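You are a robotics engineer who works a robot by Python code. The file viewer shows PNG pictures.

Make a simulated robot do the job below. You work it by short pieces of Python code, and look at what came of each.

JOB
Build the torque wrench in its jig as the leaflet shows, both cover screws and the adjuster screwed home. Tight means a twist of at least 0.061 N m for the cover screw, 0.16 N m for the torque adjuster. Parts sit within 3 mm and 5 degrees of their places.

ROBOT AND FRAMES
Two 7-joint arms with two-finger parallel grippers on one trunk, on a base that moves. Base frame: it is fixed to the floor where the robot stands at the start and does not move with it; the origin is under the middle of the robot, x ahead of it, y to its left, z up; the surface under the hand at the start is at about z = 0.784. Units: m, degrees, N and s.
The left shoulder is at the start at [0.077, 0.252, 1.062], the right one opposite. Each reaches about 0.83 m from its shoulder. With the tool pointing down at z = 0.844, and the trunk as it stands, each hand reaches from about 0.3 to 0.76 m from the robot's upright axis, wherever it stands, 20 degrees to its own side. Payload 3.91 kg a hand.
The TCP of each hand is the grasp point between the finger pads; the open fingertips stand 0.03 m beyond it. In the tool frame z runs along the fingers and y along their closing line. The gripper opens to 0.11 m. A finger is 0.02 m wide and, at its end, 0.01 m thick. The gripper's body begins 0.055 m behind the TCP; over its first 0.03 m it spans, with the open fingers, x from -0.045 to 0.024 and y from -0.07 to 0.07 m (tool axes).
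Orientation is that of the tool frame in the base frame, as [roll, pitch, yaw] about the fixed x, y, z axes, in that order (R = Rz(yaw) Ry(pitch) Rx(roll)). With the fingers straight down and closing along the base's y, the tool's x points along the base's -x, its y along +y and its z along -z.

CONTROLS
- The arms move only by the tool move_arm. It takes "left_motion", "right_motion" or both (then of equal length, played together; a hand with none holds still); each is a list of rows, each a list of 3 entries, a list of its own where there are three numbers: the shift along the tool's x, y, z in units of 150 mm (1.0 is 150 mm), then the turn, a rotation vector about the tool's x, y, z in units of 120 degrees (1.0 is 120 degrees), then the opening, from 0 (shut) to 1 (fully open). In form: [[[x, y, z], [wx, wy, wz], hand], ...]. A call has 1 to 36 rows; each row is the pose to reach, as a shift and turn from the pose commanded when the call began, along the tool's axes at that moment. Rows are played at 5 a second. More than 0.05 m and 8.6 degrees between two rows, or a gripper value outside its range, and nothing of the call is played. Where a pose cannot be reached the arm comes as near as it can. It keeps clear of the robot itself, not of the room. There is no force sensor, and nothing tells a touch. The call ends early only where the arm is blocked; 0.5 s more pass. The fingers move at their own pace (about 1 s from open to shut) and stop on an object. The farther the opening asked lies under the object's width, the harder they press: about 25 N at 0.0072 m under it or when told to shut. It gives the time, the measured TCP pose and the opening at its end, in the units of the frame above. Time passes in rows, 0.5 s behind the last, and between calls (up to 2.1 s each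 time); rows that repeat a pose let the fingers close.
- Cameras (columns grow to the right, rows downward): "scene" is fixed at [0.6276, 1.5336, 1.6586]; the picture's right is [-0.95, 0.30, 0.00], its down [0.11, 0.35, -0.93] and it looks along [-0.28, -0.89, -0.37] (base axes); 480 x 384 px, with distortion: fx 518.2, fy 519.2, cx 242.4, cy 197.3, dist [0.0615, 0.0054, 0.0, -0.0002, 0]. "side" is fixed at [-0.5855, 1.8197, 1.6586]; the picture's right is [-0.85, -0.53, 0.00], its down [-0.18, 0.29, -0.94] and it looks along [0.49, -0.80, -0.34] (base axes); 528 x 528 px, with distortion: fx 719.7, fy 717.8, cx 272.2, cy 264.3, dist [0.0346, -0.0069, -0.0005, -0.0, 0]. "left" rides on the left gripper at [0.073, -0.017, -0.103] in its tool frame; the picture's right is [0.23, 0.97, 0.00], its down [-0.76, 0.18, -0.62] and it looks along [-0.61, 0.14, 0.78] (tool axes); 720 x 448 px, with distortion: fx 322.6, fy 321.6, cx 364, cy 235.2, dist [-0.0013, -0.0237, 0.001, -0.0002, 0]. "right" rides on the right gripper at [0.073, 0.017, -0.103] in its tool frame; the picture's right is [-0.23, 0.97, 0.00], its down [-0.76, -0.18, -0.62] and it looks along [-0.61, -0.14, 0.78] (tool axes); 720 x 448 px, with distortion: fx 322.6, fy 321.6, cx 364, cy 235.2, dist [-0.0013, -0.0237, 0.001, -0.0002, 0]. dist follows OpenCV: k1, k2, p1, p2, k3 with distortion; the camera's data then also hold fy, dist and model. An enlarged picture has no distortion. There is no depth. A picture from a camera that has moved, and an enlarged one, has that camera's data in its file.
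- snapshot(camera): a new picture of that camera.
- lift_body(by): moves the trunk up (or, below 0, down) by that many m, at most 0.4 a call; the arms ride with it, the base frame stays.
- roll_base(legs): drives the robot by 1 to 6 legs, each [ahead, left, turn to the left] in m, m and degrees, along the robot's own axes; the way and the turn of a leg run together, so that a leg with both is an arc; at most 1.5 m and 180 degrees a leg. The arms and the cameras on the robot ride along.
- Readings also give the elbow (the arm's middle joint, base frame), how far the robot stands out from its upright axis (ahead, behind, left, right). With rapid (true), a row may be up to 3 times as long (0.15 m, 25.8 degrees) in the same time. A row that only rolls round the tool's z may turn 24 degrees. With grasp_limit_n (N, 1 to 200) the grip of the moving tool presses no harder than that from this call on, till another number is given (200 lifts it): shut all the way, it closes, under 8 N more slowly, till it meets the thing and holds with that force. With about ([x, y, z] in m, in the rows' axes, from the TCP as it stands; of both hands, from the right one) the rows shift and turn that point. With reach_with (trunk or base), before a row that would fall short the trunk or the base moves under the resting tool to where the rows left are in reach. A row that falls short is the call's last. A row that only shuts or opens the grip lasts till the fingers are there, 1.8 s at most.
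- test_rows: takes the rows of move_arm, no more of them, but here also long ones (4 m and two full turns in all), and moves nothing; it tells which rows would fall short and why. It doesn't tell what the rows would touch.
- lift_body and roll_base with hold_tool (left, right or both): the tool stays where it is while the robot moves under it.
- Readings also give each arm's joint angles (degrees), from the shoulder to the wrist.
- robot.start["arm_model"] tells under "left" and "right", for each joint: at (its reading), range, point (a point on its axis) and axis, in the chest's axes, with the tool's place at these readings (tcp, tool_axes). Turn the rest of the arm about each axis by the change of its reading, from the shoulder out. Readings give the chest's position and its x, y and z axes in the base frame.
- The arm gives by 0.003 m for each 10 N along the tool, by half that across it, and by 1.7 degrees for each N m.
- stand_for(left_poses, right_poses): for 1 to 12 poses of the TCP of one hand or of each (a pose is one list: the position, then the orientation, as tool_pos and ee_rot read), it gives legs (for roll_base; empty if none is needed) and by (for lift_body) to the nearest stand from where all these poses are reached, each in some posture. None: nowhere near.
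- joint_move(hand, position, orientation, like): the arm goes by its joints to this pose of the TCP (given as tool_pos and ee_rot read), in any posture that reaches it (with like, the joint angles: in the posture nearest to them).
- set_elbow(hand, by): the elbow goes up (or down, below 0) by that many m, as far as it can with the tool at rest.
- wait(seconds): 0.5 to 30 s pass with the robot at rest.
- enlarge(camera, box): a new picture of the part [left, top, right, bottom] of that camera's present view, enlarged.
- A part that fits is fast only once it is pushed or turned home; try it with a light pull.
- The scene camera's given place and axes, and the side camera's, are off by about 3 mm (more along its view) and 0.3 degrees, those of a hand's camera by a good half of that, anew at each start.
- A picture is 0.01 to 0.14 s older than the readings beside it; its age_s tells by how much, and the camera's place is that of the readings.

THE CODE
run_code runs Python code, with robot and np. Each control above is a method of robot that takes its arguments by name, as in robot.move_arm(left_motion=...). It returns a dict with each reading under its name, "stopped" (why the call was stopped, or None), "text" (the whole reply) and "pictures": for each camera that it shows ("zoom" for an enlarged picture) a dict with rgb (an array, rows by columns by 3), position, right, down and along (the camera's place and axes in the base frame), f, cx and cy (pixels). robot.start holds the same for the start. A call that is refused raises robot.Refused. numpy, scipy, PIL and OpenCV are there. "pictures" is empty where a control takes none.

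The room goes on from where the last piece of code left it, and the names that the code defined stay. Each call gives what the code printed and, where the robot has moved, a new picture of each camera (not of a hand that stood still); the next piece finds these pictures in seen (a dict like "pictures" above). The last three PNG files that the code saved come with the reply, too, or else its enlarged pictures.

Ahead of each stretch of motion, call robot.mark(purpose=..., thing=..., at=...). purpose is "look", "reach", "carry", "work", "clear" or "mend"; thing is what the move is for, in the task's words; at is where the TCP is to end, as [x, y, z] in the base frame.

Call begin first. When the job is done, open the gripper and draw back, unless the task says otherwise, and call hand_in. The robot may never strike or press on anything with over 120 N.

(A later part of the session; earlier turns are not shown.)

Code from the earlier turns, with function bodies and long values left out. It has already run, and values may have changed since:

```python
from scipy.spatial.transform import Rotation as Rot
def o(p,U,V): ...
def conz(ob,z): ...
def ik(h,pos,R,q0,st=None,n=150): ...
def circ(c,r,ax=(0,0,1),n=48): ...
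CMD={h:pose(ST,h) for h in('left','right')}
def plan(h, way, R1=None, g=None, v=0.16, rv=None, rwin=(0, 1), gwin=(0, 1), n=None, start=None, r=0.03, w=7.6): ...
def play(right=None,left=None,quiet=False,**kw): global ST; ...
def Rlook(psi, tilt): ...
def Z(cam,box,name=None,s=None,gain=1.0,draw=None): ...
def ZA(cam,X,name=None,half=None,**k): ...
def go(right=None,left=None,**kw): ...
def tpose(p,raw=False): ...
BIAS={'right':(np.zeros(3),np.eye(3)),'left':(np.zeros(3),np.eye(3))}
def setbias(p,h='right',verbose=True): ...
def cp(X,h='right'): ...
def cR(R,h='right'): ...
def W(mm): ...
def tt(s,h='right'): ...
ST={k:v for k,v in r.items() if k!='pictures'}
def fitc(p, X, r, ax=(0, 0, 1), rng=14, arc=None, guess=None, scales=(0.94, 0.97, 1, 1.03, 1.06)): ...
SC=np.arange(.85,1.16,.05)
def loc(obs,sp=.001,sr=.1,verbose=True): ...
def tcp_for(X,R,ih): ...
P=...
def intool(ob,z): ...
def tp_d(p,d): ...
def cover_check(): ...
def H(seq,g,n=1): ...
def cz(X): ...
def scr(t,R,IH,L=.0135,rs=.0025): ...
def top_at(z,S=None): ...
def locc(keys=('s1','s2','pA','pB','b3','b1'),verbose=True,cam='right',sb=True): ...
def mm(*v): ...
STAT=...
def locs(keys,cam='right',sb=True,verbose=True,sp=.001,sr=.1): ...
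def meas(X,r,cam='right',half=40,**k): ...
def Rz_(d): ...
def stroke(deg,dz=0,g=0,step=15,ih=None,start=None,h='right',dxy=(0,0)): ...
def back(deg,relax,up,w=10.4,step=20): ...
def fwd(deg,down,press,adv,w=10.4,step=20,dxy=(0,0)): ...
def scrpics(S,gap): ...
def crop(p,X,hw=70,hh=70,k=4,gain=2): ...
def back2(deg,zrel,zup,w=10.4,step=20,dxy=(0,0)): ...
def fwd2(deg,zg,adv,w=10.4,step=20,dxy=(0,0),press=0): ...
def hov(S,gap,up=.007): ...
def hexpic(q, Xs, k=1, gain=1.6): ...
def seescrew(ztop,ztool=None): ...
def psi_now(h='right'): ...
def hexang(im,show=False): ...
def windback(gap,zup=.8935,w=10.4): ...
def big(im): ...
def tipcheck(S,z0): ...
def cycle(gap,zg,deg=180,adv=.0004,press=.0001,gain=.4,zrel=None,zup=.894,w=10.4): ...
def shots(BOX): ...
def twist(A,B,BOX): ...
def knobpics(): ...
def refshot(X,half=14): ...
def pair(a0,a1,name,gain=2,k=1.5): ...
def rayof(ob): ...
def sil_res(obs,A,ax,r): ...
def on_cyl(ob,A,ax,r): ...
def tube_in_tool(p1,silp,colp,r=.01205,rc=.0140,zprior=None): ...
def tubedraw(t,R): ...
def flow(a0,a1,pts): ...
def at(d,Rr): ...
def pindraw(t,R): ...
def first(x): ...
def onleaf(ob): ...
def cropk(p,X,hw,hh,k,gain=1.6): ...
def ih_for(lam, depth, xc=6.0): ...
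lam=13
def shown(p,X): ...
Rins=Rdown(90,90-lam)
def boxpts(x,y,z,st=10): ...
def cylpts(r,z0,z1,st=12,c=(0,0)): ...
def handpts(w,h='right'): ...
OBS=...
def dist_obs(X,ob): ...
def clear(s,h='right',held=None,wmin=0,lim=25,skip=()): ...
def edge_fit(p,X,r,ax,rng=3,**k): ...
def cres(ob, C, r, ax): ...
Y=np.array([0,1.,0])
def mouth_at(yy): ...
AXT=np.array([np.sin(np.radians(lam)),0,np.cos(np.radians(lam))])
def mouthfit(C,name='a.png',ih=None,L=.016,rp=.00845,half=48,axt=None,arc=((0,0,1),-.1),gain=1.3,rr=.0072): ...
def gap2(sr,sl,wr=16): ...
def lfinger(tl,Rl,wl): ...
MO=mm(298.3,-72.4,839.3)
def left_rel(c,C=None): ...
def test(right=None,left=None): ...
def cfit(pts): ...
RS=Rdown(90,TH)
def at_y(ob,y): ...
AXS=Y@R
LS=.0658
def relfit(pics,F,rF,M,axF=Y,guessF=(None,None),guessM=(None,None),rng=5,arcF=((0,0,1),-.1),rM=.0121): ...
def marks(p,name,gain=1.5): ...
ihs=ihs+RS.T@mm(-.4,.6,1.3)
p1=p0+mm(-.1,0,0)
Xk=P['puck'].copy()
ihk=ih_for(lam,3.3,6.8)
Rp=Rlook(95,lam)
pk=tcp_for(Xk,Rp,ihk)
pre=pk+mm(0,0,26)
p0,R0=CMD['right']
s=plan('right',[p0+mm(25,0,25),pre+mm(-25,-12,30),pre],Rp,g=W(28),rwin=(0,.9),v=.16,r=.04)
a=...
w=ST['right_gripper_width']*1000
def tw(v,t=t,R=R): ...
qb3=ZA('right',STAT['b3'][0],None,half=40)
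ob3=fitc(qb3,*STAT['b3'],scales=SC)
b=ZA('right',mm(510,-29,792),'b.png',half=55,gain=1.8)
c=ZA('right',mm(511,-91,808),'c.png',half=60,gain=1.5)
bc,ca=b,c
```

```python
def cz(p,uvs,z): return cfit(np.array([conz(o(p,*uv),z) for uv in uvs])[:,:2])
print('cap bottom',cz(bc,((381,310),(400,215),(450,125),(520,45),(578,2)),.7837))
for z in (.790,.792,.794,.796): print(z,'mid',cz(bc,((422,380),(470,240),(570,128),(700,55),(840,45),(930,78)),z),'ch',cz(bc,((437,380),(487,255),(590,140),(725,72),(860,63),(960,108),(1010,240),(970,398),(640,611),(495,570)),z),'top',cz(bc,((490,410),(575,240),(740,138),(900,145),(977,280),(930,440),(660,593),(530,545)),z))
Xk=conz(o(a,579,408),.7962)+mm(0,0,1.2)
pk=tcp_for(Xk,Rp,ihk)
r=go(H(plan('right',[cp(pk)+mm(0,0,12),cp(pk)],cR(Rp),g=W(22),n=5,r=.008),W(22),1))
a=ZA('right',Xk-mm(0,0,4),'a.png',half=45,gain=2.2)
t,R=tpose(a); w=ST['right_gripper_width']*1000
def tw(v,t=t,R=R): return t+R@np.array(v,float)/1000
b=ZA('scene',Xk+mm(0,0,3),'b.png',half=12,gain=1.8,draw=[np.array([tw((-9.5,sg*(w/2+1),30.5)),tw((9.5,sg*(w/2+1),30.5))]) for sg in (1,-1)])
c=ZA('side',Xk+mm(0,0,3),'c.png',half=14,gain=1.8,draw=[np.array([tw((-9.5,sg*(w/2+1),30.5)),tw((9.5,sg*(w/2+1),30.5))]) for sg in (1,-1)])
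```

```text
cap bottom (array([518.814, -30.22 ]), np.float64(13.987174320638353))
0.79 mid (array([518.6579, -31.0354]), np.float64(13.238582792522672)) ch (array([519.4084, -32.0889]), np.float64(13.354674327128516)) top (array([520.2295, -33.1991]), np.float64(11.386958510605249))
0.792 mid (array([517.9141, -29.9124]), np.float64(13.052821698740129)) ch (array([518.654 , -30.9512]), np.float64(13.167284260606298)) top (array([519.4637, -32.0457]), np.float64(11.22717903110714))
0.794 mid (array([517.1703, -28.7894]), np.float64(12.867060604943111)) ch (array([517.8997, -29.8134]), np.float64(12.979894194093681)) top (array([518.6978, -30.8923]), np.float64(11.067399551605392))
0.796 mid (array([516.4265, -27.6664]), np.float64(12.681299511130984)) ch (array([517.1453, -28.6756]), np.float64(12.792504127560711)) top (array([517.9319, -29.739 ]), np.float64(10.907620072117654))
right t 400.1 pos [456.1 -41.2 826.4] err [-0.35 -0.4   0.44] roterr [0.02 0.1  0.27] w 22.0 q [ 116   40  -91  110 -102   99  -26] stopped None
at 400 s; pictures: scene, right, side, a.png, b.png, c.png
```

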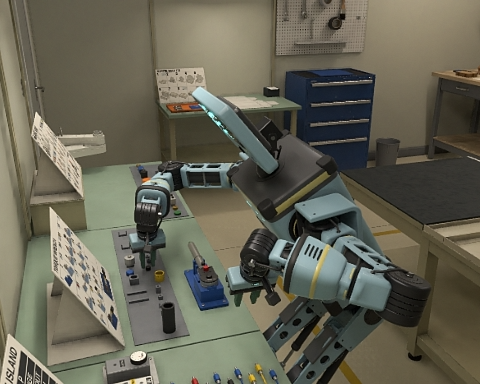

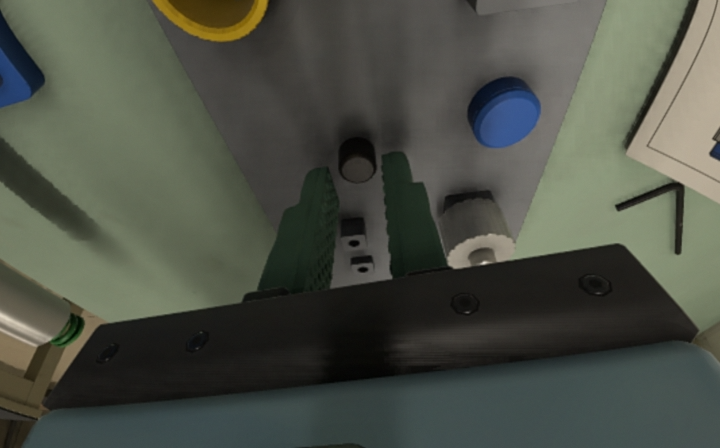

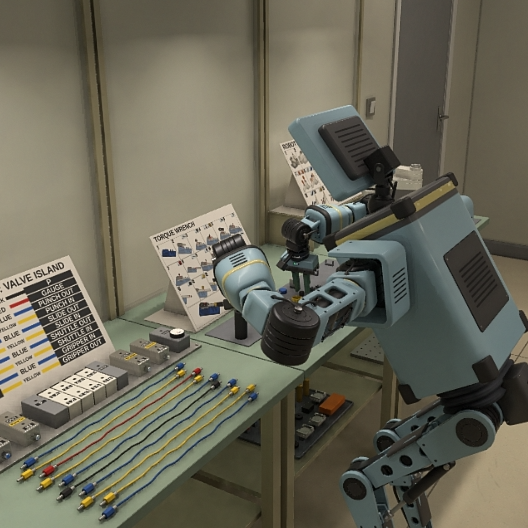

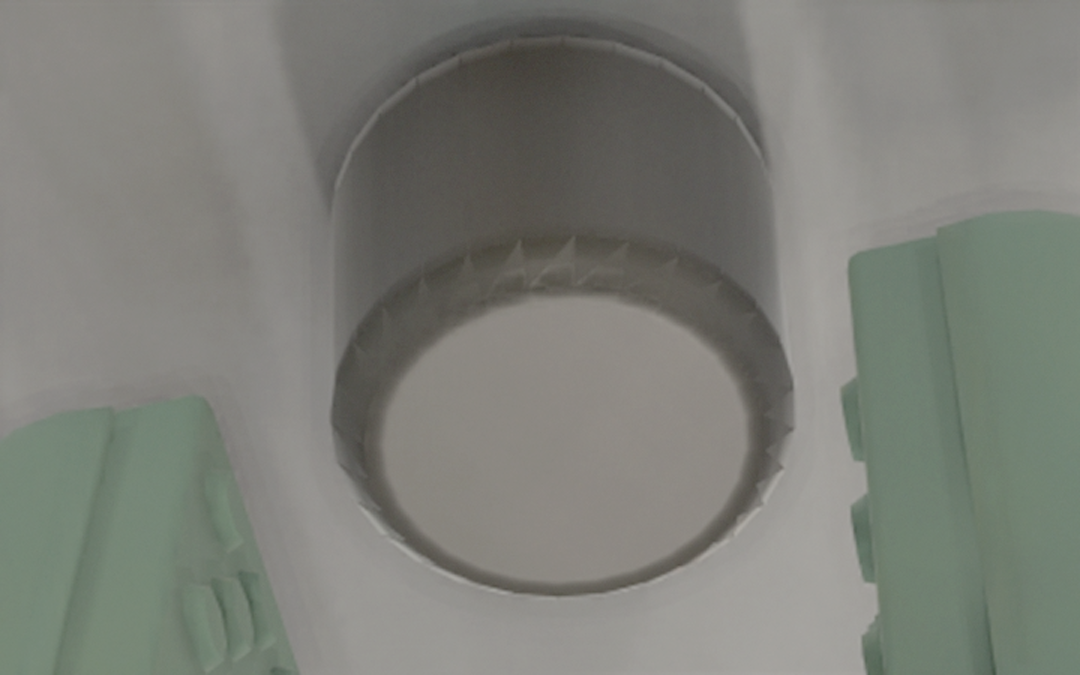

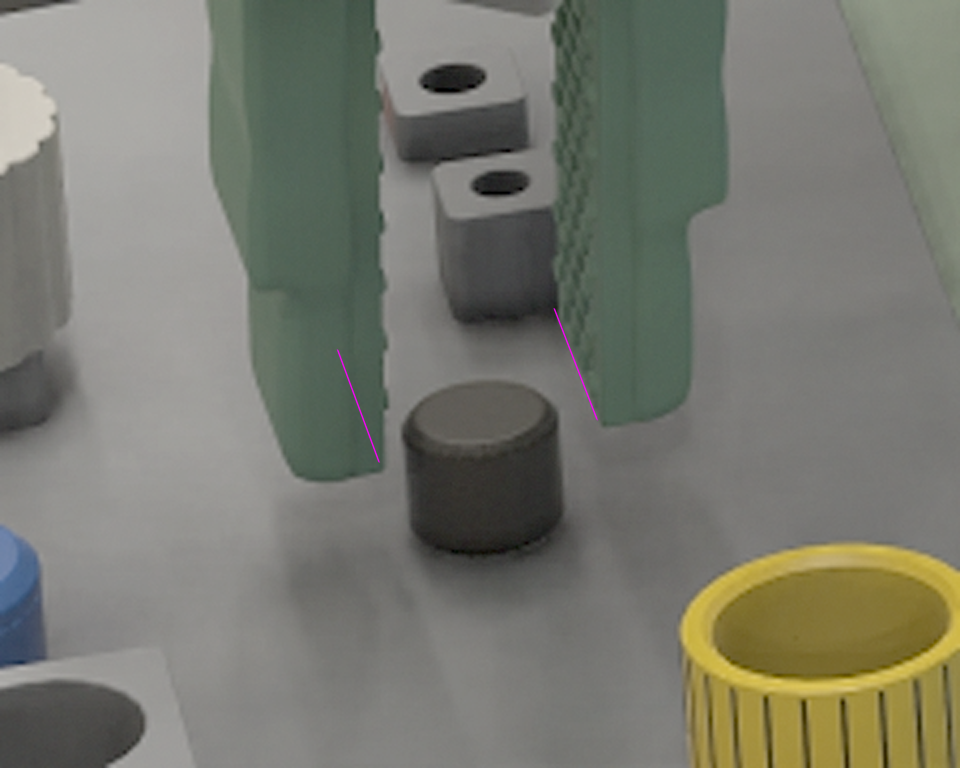

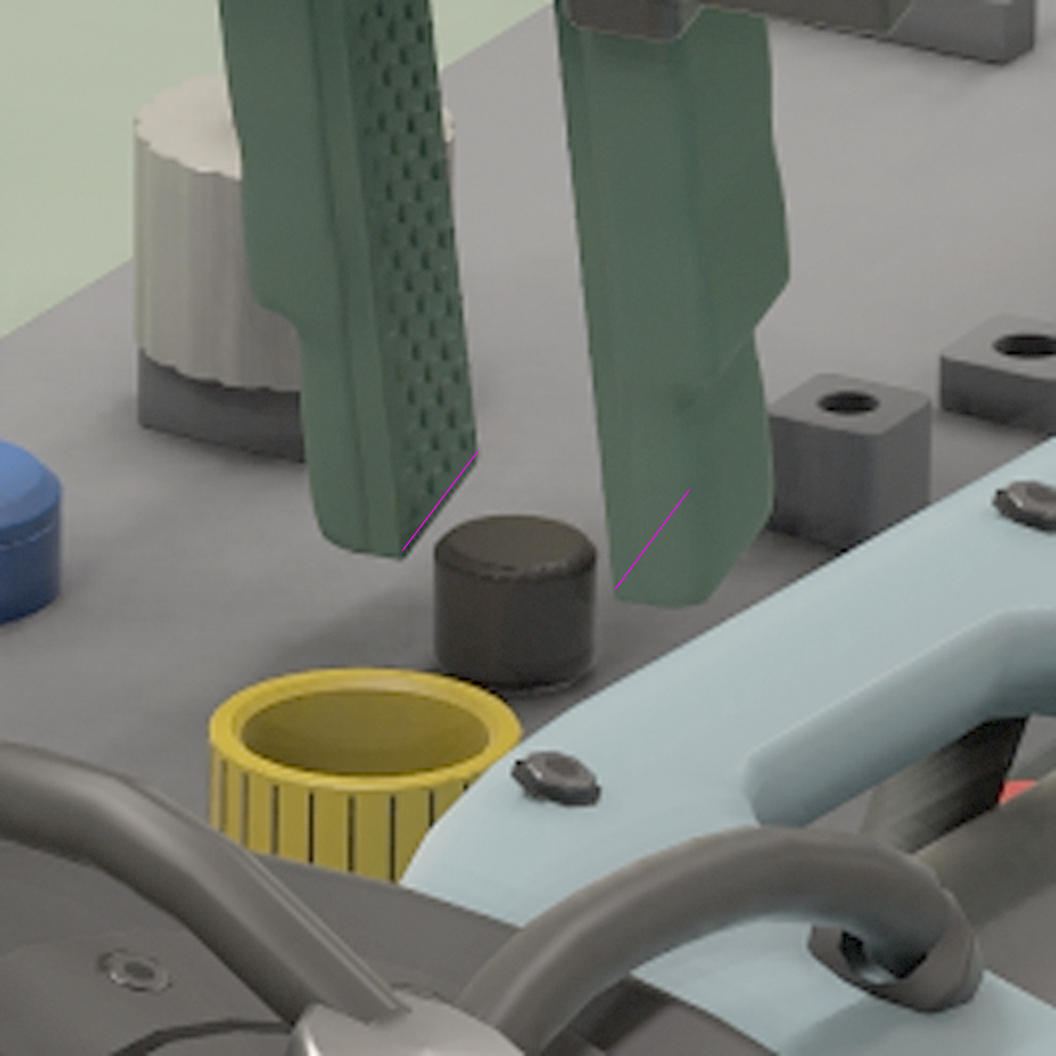

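```python
for zz in (26.5,27,27.5,28,28.5):
    X=intool(o(a,566,439),zz/1000)*1000
    print(zz,np.round(X,2),np.round(shown(b,tw(X))+[1,5],1),np.round(shown(c,tw(X))+[1,7],1))
print('seen',(481,414),(516,544))
```

```text
26.5 [ 6.7  0.9 26.5] [474.1 402.6] [509.  528.1]
27 [ 6.45  0.83 27.  ] [474.2 404.5] [511.  530.9]
27.5 [ 6.2   0.76 27.5 ] [474.3 406.4] [513.  533.7]
28 [ 5.95  0.7  28.  ] [474.4 408.3] [515.  536.6]
28.5 [ 5.7   0.63 28.5 ] [474.5 410.1] [517.  539.4]
seen (481, 414) (516, 544)
at 400 s; pictures: none, as the robot has not moved
```

```python
p0,R0=CMD['right']
p1=p0+mm(0,0,-.5)+R0@mm(0,.7,0)
r=play([(p1,R0,W(22)),(p1,R0,W(22)),(p1,R0,0),(p1,R0,0)],grasp_limit_n=9)
BIAS['right']=(mm(-.6,-.8,0),np.eye(3)); MO=mm(298.9,-72.4,839.2); LK=.014
pre=cp(tcp_for(MO+mm(0,-14-12.5-8,0),Rins,ihk))
robot.mark(purpose='carry',thing='puck',at=[float(v) for v in pre+mm(0,30,0)])
r=go(plan('right',[p1+mm(0,0,14)],n=3))
a=Z('right',[315,125,395,195],'a.png',gain=2.2)
```

```text
right t 401.6 pos [456.  -40.2 825.5] err [-1.14  0.54  0.04] roterr [0.02 0.1  0.27] w 16.4 q [ 116   40  -91  110 -102   99  -26] stopped None
right t 402.6 pos [458.5 -39.4 838.8] err [ 1.36  1.34 -0.66] roterr [0.02 0.1  0.27] w 16.4 q [ 117   40  -90  110 -101  100  -26] stopped None
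at 403 s; pictures: scene, right, side, a.png
```

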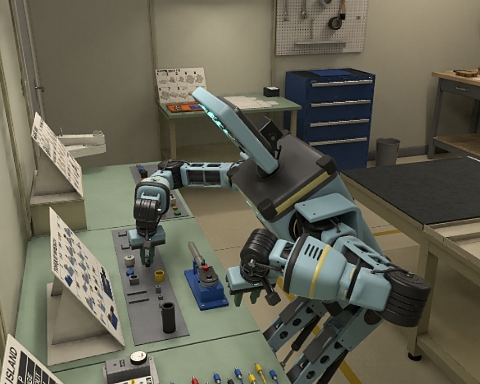

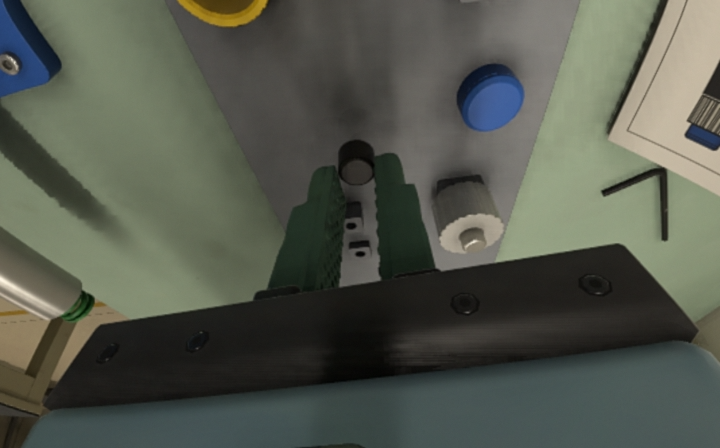

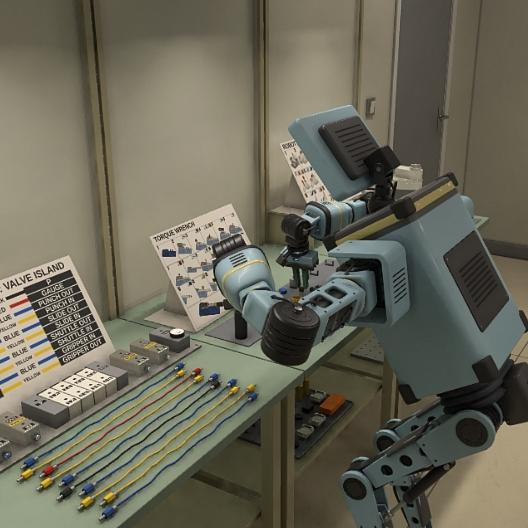

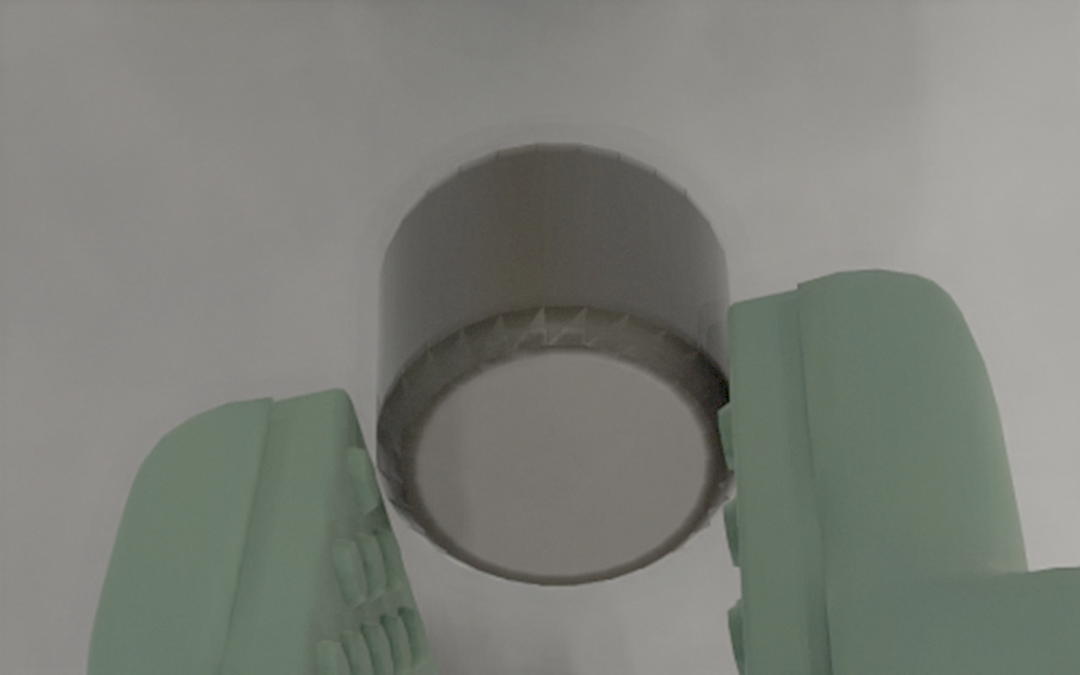

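```python
ihk=intool(o(a,563,463),.0271); print(ihk*1000)
del OBS['puck']
pre=cp(tcp_for(MO+mm(0,-14-12.5-8,0),Rins,ihk))
p0,R0=CMD['right']
s=plan('right',[p0+mm(-12,-20,35),mm(360,-150,880),pre+mm(10,-16,10),pre],Rins,rwin=(.08,.88),v=.15,r=.03)
heldK=cylpts(8.5,0,14,7)@Rot.from_euler('y',lam,degrees=True).as_matrix().T+ihk*1000
clear(s,held=heldK,wmin=16); print(len(s))
r=go(s)
q=locs(['b3','b4','gstand'])
t,R=tpose(q); X=t+R@ihk; ax=R@AXT; F=X+ax*(LK-.0012); print('rear',X*1000,'front',F*1000,ax)
a=Z('right',[305,100,405,195],'a.png',gain=1.8,draw=[circ(X,.0072,ax),circ(F,.00845,ax),circ(MO+mm(0,.4,0),.0121,Y)])
c=ZA('scene',MO+mm(0,-20,0),'c.png',half=12,gain=1.8,draw=[circ(X+ax*.0012,.00845,ax),circ(F,.00845,ax),circ(MO+mm(0,.4,0),.0121,Y)])
```

```text
[ 5.269   0.2167 27.1   ]
{('held', 'table'): (17.1, 0), ('held', 'tube'): (6.1, 16), ('fing', 'tube'): (15.7, 16), ('body', 'table'): (24.7, 16)}
17
right t 406.3 pos [ 300.4 -134.1  839.5] err [ 1.12 -0.41 -0.66] roterr [ 0.    0.13 -0.02] w 16.4 q [  82   92  -85  116  -12   59 -120] stopped None
raw {'b3': [0.74, 0.49], 'b4': [0.41, 0.26], 'gstand': [2.02, 1.1]}
loc [-0.62  0.72 -0.6 ] [-0.01   0.065 -0.011] res px [-0.2  0.3  0.2 -0.3 -0.   0.1]
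fit {'b3': [0.02, 0.03], 'b4': [-0.02, -0.05], 'gstand': [0.01, 0.01]}
true [ 299.02 -135.06  839.75] bias [-0.27 -1.37 -0.41] [ 0.08  0.11 -0.09]
rear [ 299.2761 -107.4721  838.8287] front [299.2965 -94.6721 838.8474] [0.0016 1.     0.0015]
at 406 s; pictures: scene, right, side, a.png, c.png
```

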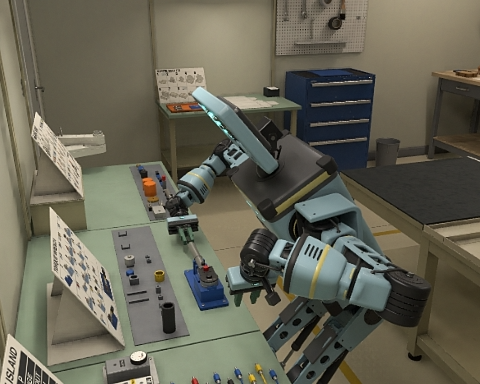

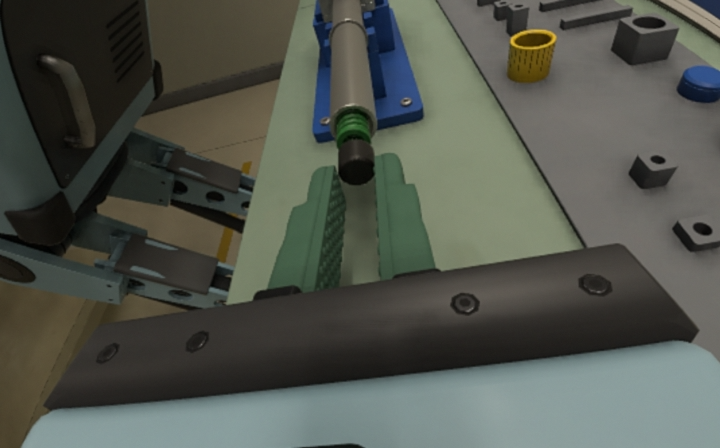

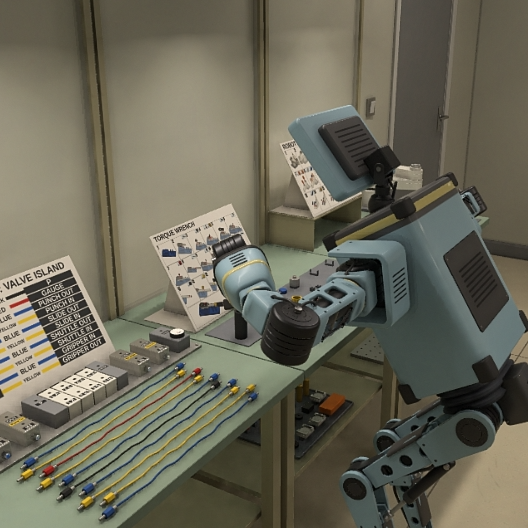

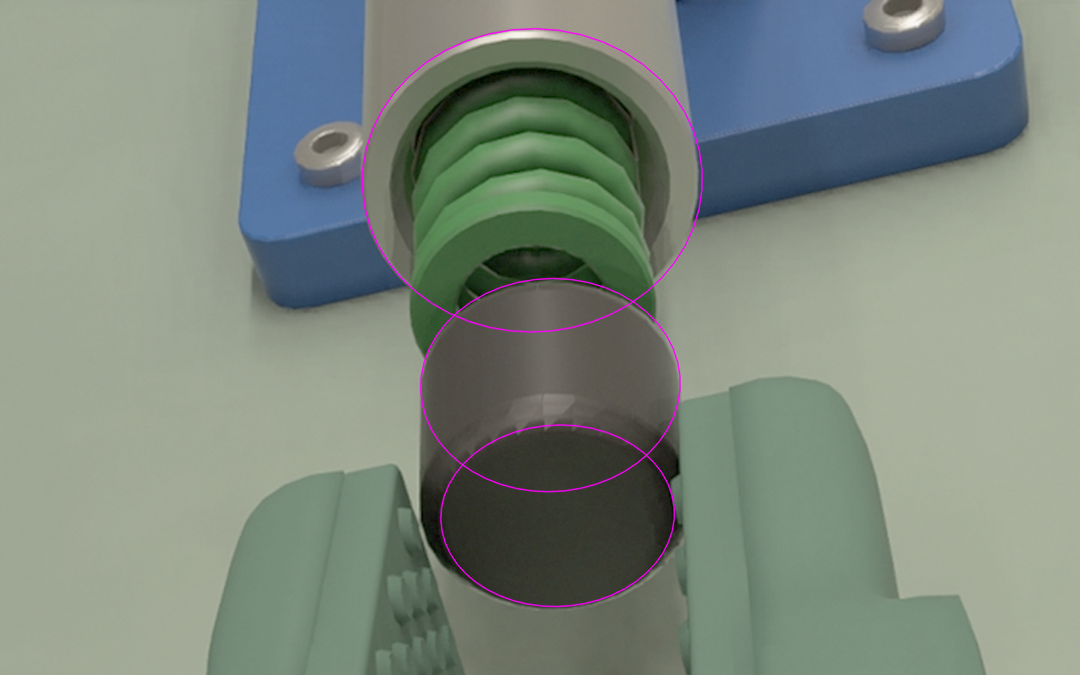

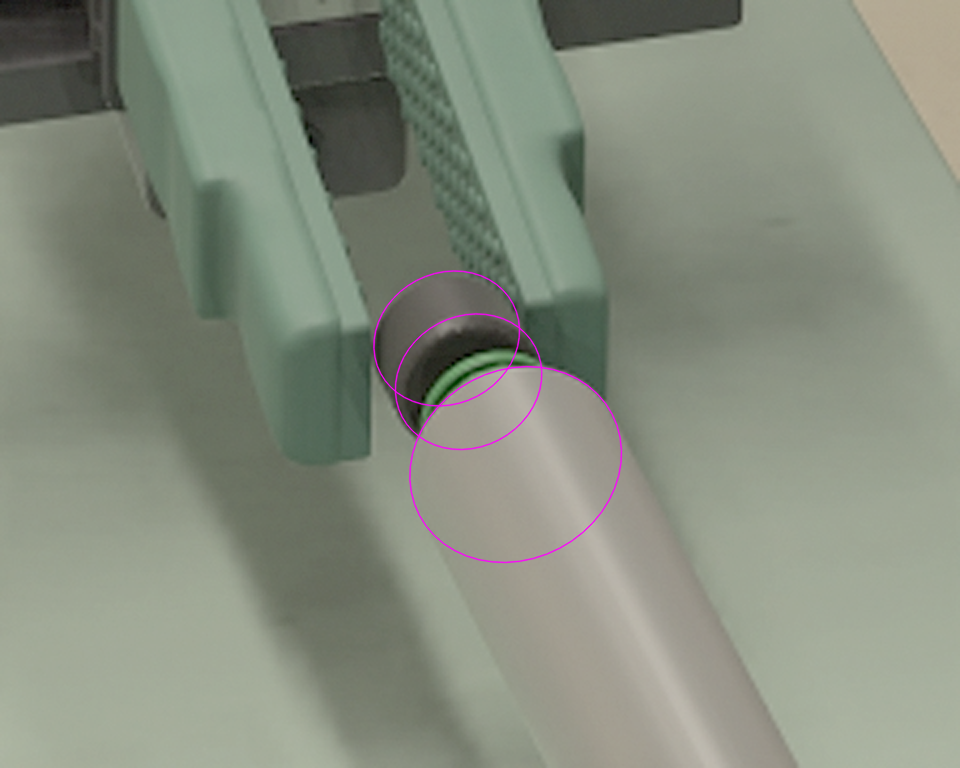

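```python
p0,R0=CMD['right']; p1=p0+mm(-.4,0,.35)
r=go([(p1+mm(0,dy,0),R0,0) for dy in (2.5,6.5,10.5,15,19,22.5,26,29.3,31.5)])
q=locs(['b3','b4','gstand'])
am,Cm=mouthfit(MO,ih=ihk,L=LK,gain=1.8)
```

```text
right t 408.3 pos [ 299.8 -103.9  839.3] err [ 0.92 -1.71 -1.21] roterr [ 0.    0.11 -0.11] w 16.4 q [  81   91  -85  120  -13   54 -118] stopped None
raw {'b3': [1.06, -1.12], 'b4': [1.17, -1.06], 'gstand': [0.48, -1.25]}
loc [-1.07  0.57  0.3 ] [ 0.012 -0.011  0.006] res px [-0.4 -0.1  0.2  0.   0.1  0. ]
fit {'b3': [0.03, -0.02], 'b4': [-0.02, 0.01], 'gstand': [-0.0, 0.01]}
true [ 298.   -104.62  840.66] bias [-0.89 -2.43  0.15] [ 0.1   0.08 -0.07]
rear [298.25 -77.03 839.74] ax [0.0013 1.     0.0017] mouth-rear [ 0.09  4.63 -0.72] mouth-front [ 0.07 -9.37 -0.75]
mouth [298.33 -72.4  839.02] 3.45
at 408 s; pictures: scene, right, side, a.png
```

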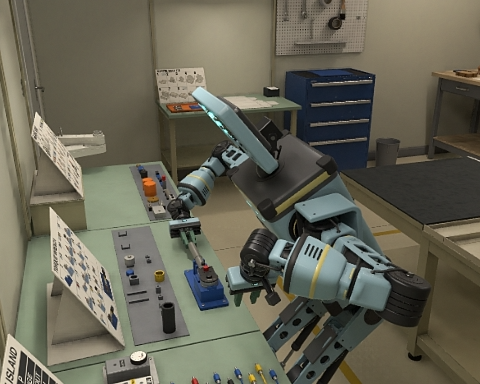

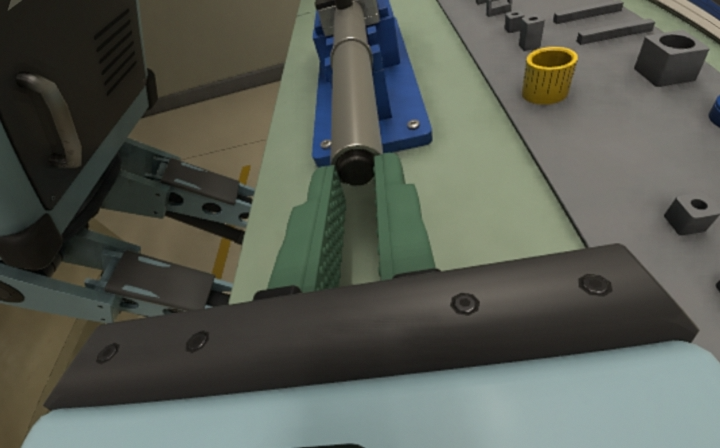

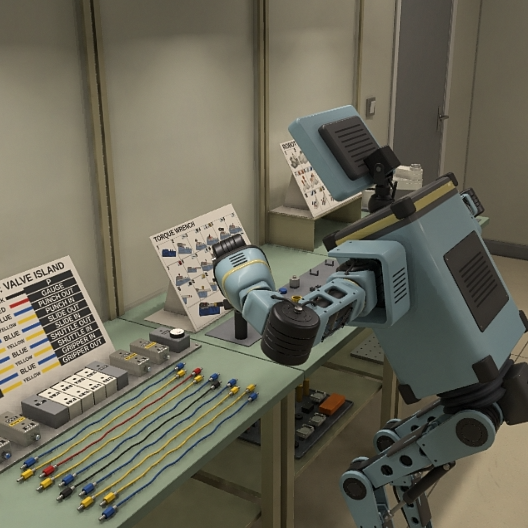

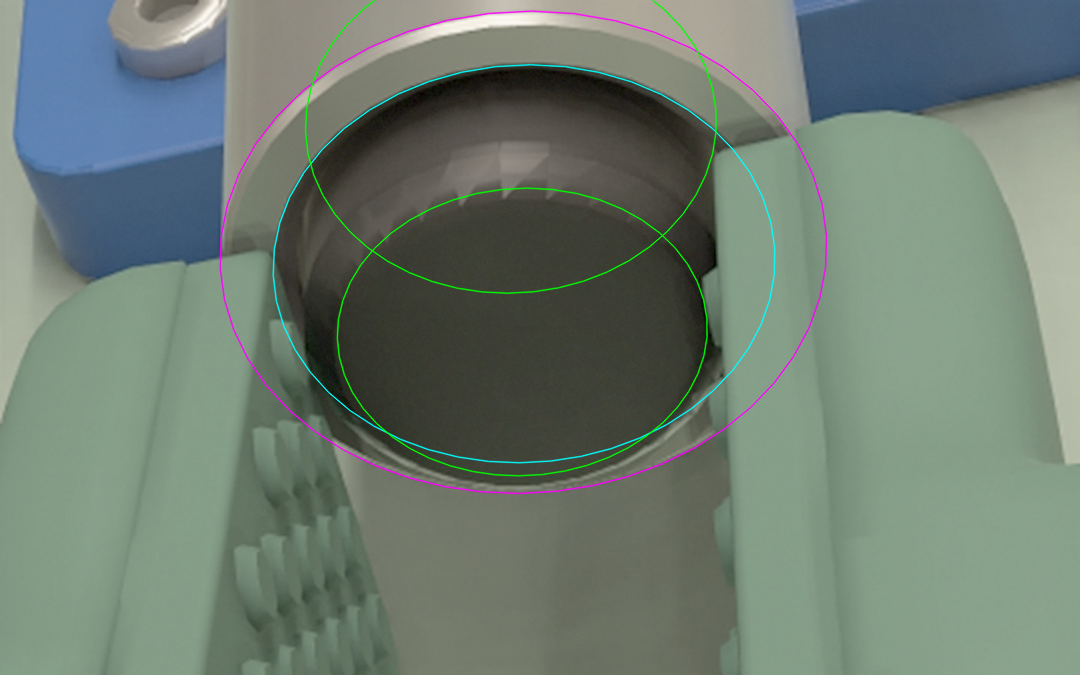

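```python
p0,R0=CMD['right']
r=play([(p0,R0,W(20.3))],grasp_limit_n=200)
a=ZA('right',MO+mm(0,-4,0),'a.png',half=48,gain=2)
```

```text
right t 408.9 pos [ 299.8 -103.8  839.3] err [ 0.92 -1.61 -1.21] roterr [ 0.    0.11 -0.11] w 20.0 q [  81   91  -85  120  -13   53 -118] stopped None
at 409 s; pictures: scene, right, side, a.png
```

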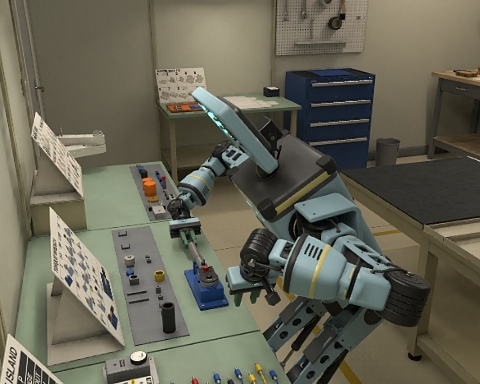

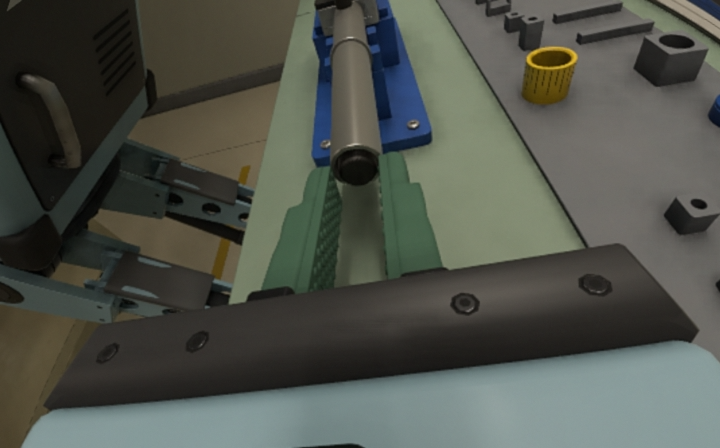

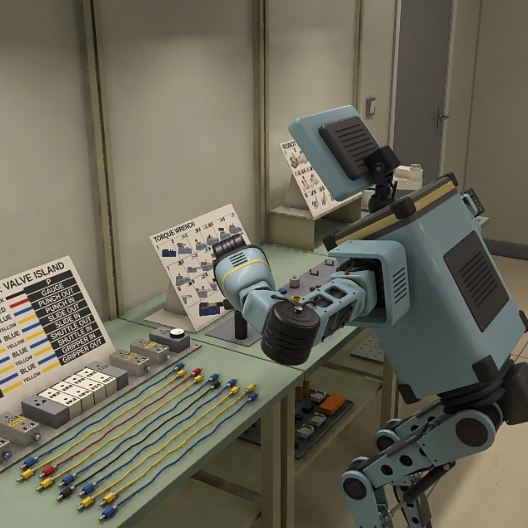

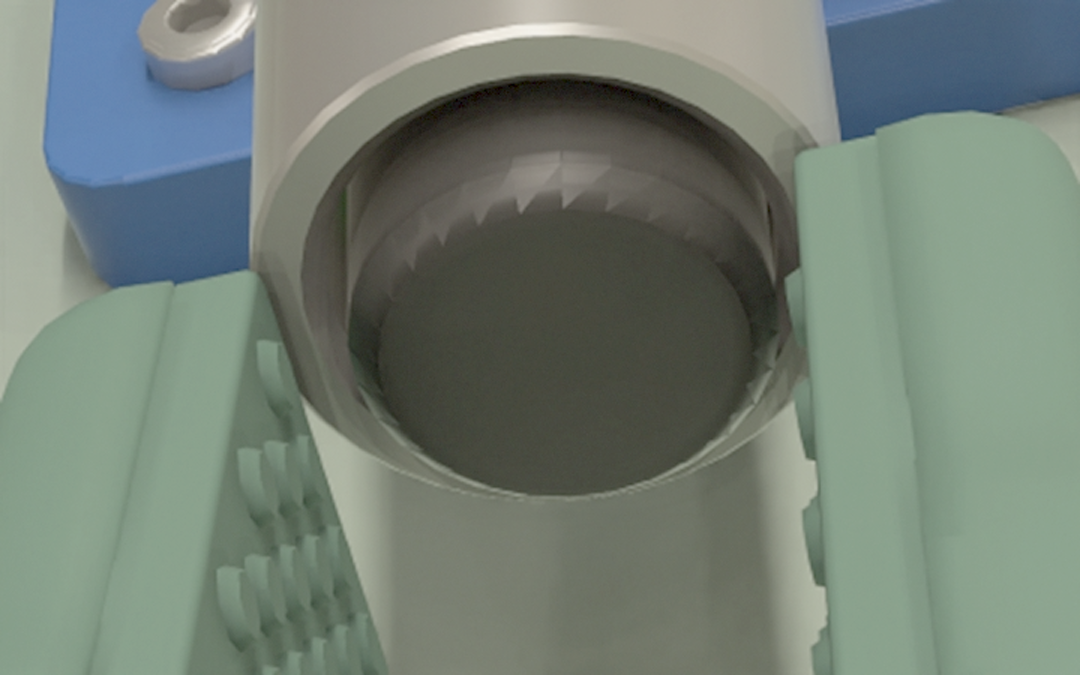

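```python
p0,R0=CMD['right']
BIAS['right']=(mm(-.6,-.8,.2),np.eye(3)); MO=mm(298.5,-72.4,839.2)
ihe=mm(10,-21,30.5)
pe=cp(tcp_for(MO+mm(0,-10,0),RS,ihe))
robot.mark(purpose='work',thing='puck',at=[float(v) for v in pe+mm(0,17.5,0)])
s=[(p0+mm(0,-3,0),R0,W(22)),(p0+mm(0,-8,0),R0,W(24)),(p0+mm(0,-12,0),R0,W(26))]
# turn about the fingers' leading edge
e0=s[-1][0]+R0@mm(10,0,30.5); e1=pe+RS@mm(10,0,30.5); rv=Rot.from_matrix(RS@R0.T).as_rotvec()
for f in (.1,.3,.52,.74,.92,1):
    R=Rot.from_rotvec(rv*f).as_matrix()@R0; s.append((e0+(e1-e0)*f-R@mm(10,0,30.5),R,W(26+4*f)))
s+=[(pe+mm(0,dy,0),RS,W(30)) for dy in (3,7,10)]
print(np.round([(p+R@mm(10,0,30.5))*1000 for p,R,g in s],1))
r=go(s)
q=locs(['b3','b4'])
am,Cm=mouthfit(MO,half=60,gain=1.8)
t,R=tpose(am); print('edge-mouth',(t+R@ihe-Cm)*1000)
c=ZA('scene',MO+mm(0,-5,0),'c.png',half=12,gain=1.5)
```

```text
[[298.9 -73.2 843.4]
 [298.9 -78.2 843.4]
 [298.9 -82.2 843.4]
 [301.  -82.2 843. ]
 [305.2 -82.  842.1]
 [309.9 -81.9 841.1]
 [314.6 -81.8 840.1]
 [318.4 -81.6 839.4]
 [320.1 -81.6 839. ]
 [320.1 -78.6 839. ]
 [320.1 -74.6 839. ]
 [320.1 -71.6 839. ]]
right t 411.6 pos [ 320.1 -100.4  853.4] err [ 0.   -0.16 -0.1 ] roterr [0.   0.14 0.04] w 29.6 q [ 87  90 -70 131 -59  53 -66] stopped None
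raw {'b3': [1.05, 0.64], 'b4': [0.54, 0.6]}
loc [-1.06  0.42 -1.26] [-0.016  0.015 -0.007] res px [-0.3  0.2  0.2 -0.2]
fit {'b3': [0.02, 0.01], 'b4': [-0.02, -0.01]}
true [ 318.71 -100.98  854.02] bias [-1.39 -0.75  0.52] [-0.01  0.1   0.09]
mouth [298.33 -72.4  838.88] 3.2
edge-mouth [-0.6938  0.0177  0.677 ]
at 412 s; pictures: scene, right, side, a.png, c.png
```

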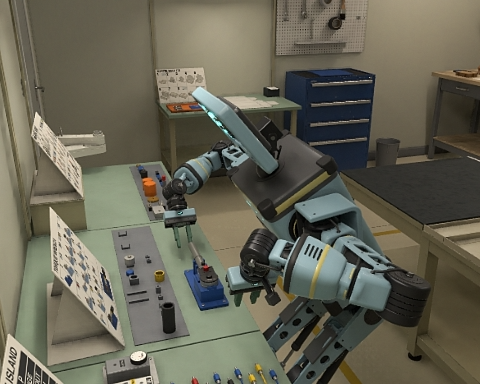

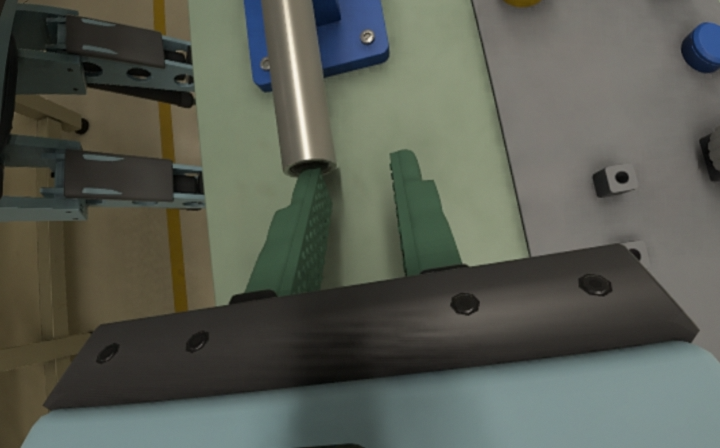

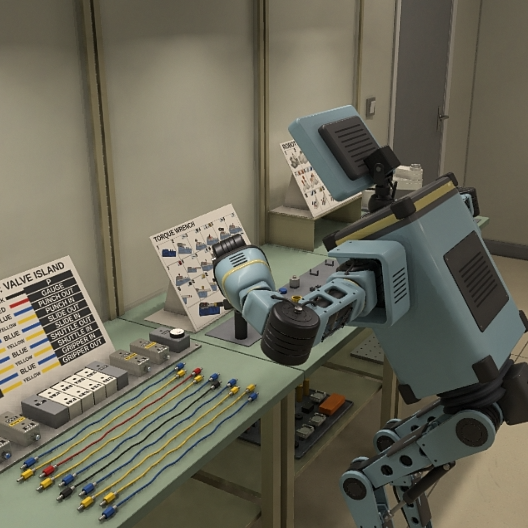

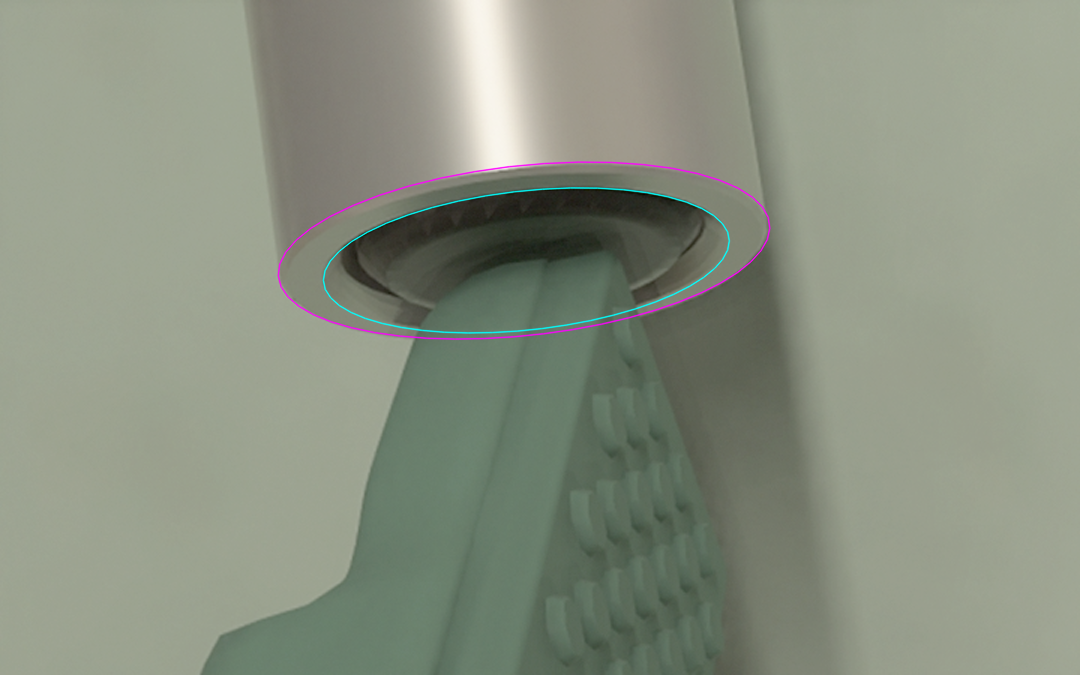

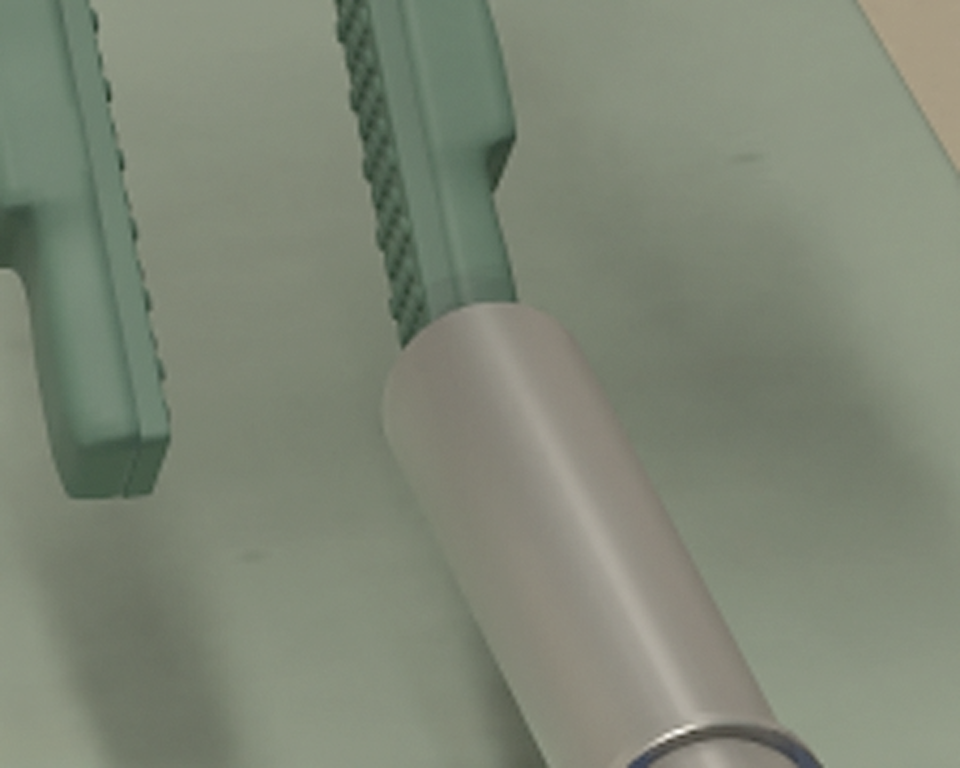

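```python
p0,R0=CMD['right']; p1=p0+mm(0,0,-.6)
r=go([(p1+mm(0,dy,0),R0,W(30)) for dy in (2.5,5.5,7.5,8.8)])
q=locs(['b3','b4'])
am,Cm=mouthfit(MO,half=60,gain=1.8)
t,R=tpose(am); print('edge-mouth',(t+R@ihe-Cm)*1000)
```

```text
right t 412.7 pos [319.7 -93.7 853.2] err [-0.4  -2.26  0.3 ] roterr [-0.    0.14  0.14] w 29.6 q [ 87  89 -70 132 -60  52 -64] stopped None
raw {'b3': [-0.03, 0.23], 'b4': [-0.19, 0.26]}
loc [ 0.04  0.05 -0.36] [-0.006 -0.013  0.011] res px [-0.1 -0.1  0.1  0.1]
fit {'b3': [0.01, -0.01], 'b4': [-0.01, 0.01]}
true [318.86 -93.13 853.12] bias [-1.24 -1.7   0.22] [0.01 0.05 0.12]
mouth [298.59 -72.4  839.39] 3.18
edge-mouth [-0.8055  7.8631 -0.742 ]
at 413 s; pictures: scene, right, side, a.png
```

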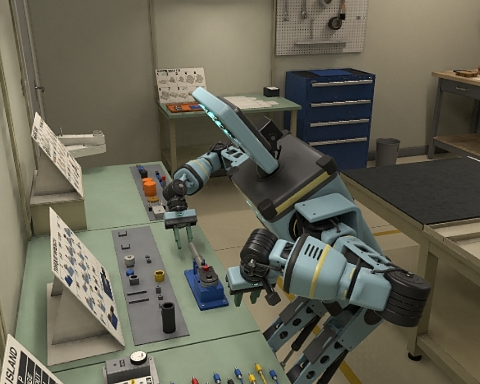

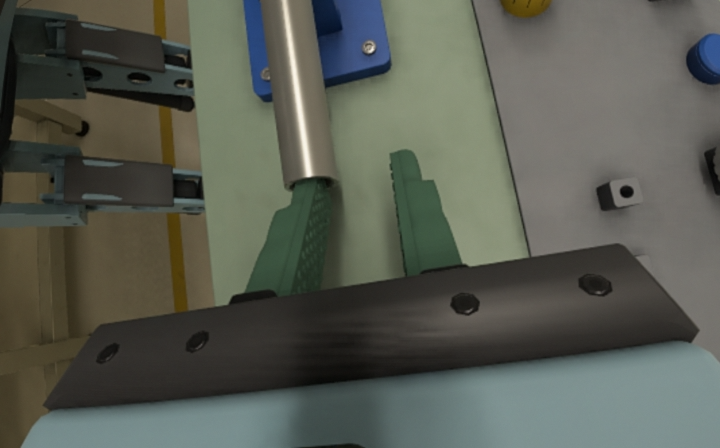

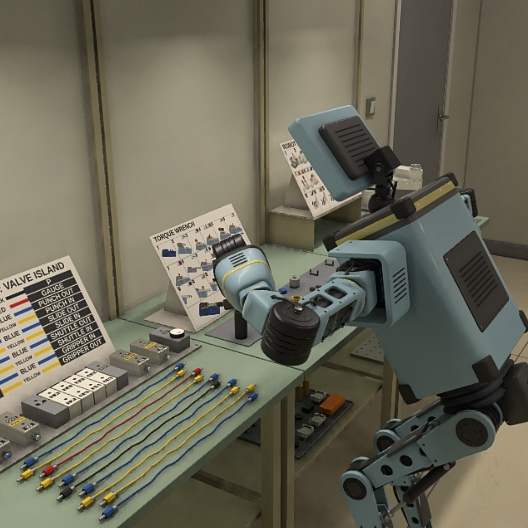

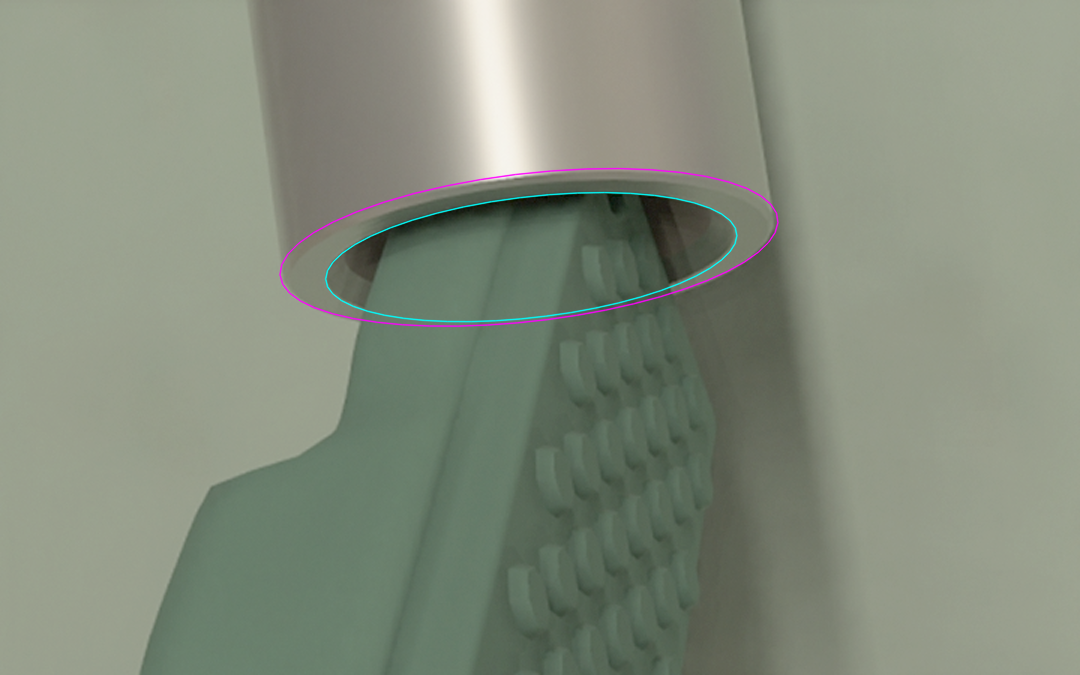

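```python
Xg=P['ring'].copy(); ihg=ih_for(45,16,6.0)
OBS['tube']=('box',286,311,-73,117,853); OBS['cap']=('cyl',518.5,-30.5,14,796)
p0,R0=CMD['right']
s0=[(p0+mm(0,-3,0),R0,W(30)),(p0+mm(0,-10,0),R0,W(31)),(p0+mm(2,-19,4),R0,W(33))]
for L_ in (45,40):
  ihg=ih_for(L_,16,6.0)
  for psi in (100,110,120):
    Rp=Rlook(psi,L_); pk=tcp_for(Xg,Rp,ihg); pre=pk+mm(0,0,38)
    s=plan('right',[s0[-1][0]+mm(25,-5,35),pre+mm(-10,-30,25),pre],Rp,g=W(42),rwin=(0,.92),gwin=(0,.5),v=.16,r=.04,start=s0[-1])
    s2=plan('right',[pk],start=s[-1],n=4)
    qq=np.array(ST['right_joint angles'])
    for p,R,g in s0+s+s2: qq,e=ik('right',p,R,qq,None,40)
    print(L_,psi,len(s),np.round(qq),round(e,4),tt(s0+s+s2)); clear(s+s2,lim=20)
```

```text
45 100 15 [ 126.    8. -113.  100.  -96.  112.   -8.] 0.0 OK
{('fing', 'tube'): (9.8, 0), ('fing', 'ring'): (5.6, 18), ('fing', 'pawl1'): (-1.3, 18), ('body', 'jig'): (14.3, 18), ('fing', 'table'): (7.0, 18), ('cam', 'cradle'): (15.4, 18)}
45 110 16 [ 126.    9. -112.  106. -103.  112.  -14.] 0.0 OK
{('fing', 'tube'): (9.8, 0), ('fing', 'ring'): (5.7, 19), ('fing', 'pawl1'): (-0.8, 19), ('body', 'jig'): (-0.4, 19), ('fing', 'table'): (7.0, 19)}
45 120 16 [ 125.   11. -112.  112. -110.  112.  -19.] 0.0 OK
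{('fing', 'tube'): (9.8, 0), ('cam', 'jig'): (2.6, 19), ('fing', 'ring'): (5.5, 18), ('fing', 'pawl1'): (0.2, 19), ('body', 'jig'): (6.2, 19), ('fing', 'table'): (7.0, 19), ('body', 'tube'): (11.8, 19)}
40 100 15 [ 124.   12. -108.  102.  -99.  112.  -10.] 0.0 OK
{('fing', 'tube'): (9.8, 0), ('fing', 'ring'): (5.6, 18), ('fing', 'pawl1'): (-1.3, 18), ('fing', 'table'): (7.2, 18), ('body', 'jig'): (16.0, 18)}
40 110 15 [ 123.   13. -108.  107. -105.  112.  -16.] 0.0 OK
{('fing', 'tube'): (9.9, 0), ('fing', 'ring'): (5.7, 18), ('fing', 'pawl1'): (-0.8, 18), ('fing', 'table'): (7.2, 18), ('body', 'jig'): (9.7, 18)}
40 120 15 [ 122.   15. -107.  113. -112.  112.  -22.] 0.0 OK
{('fing', 'tube'): (9.9, 0), ('cam', 'jig'): (5.2, 17), ('fing', 'ring'): (5.5, 17), ('fing', 'pawl1'): (0.1, 18), ('fing', 'table'): (7.2, 18), ('body', 'jig'): (18.0, 18), ('body', 'tube'): (19.3, 18)}
at 413 s; pictures: scene, side
```

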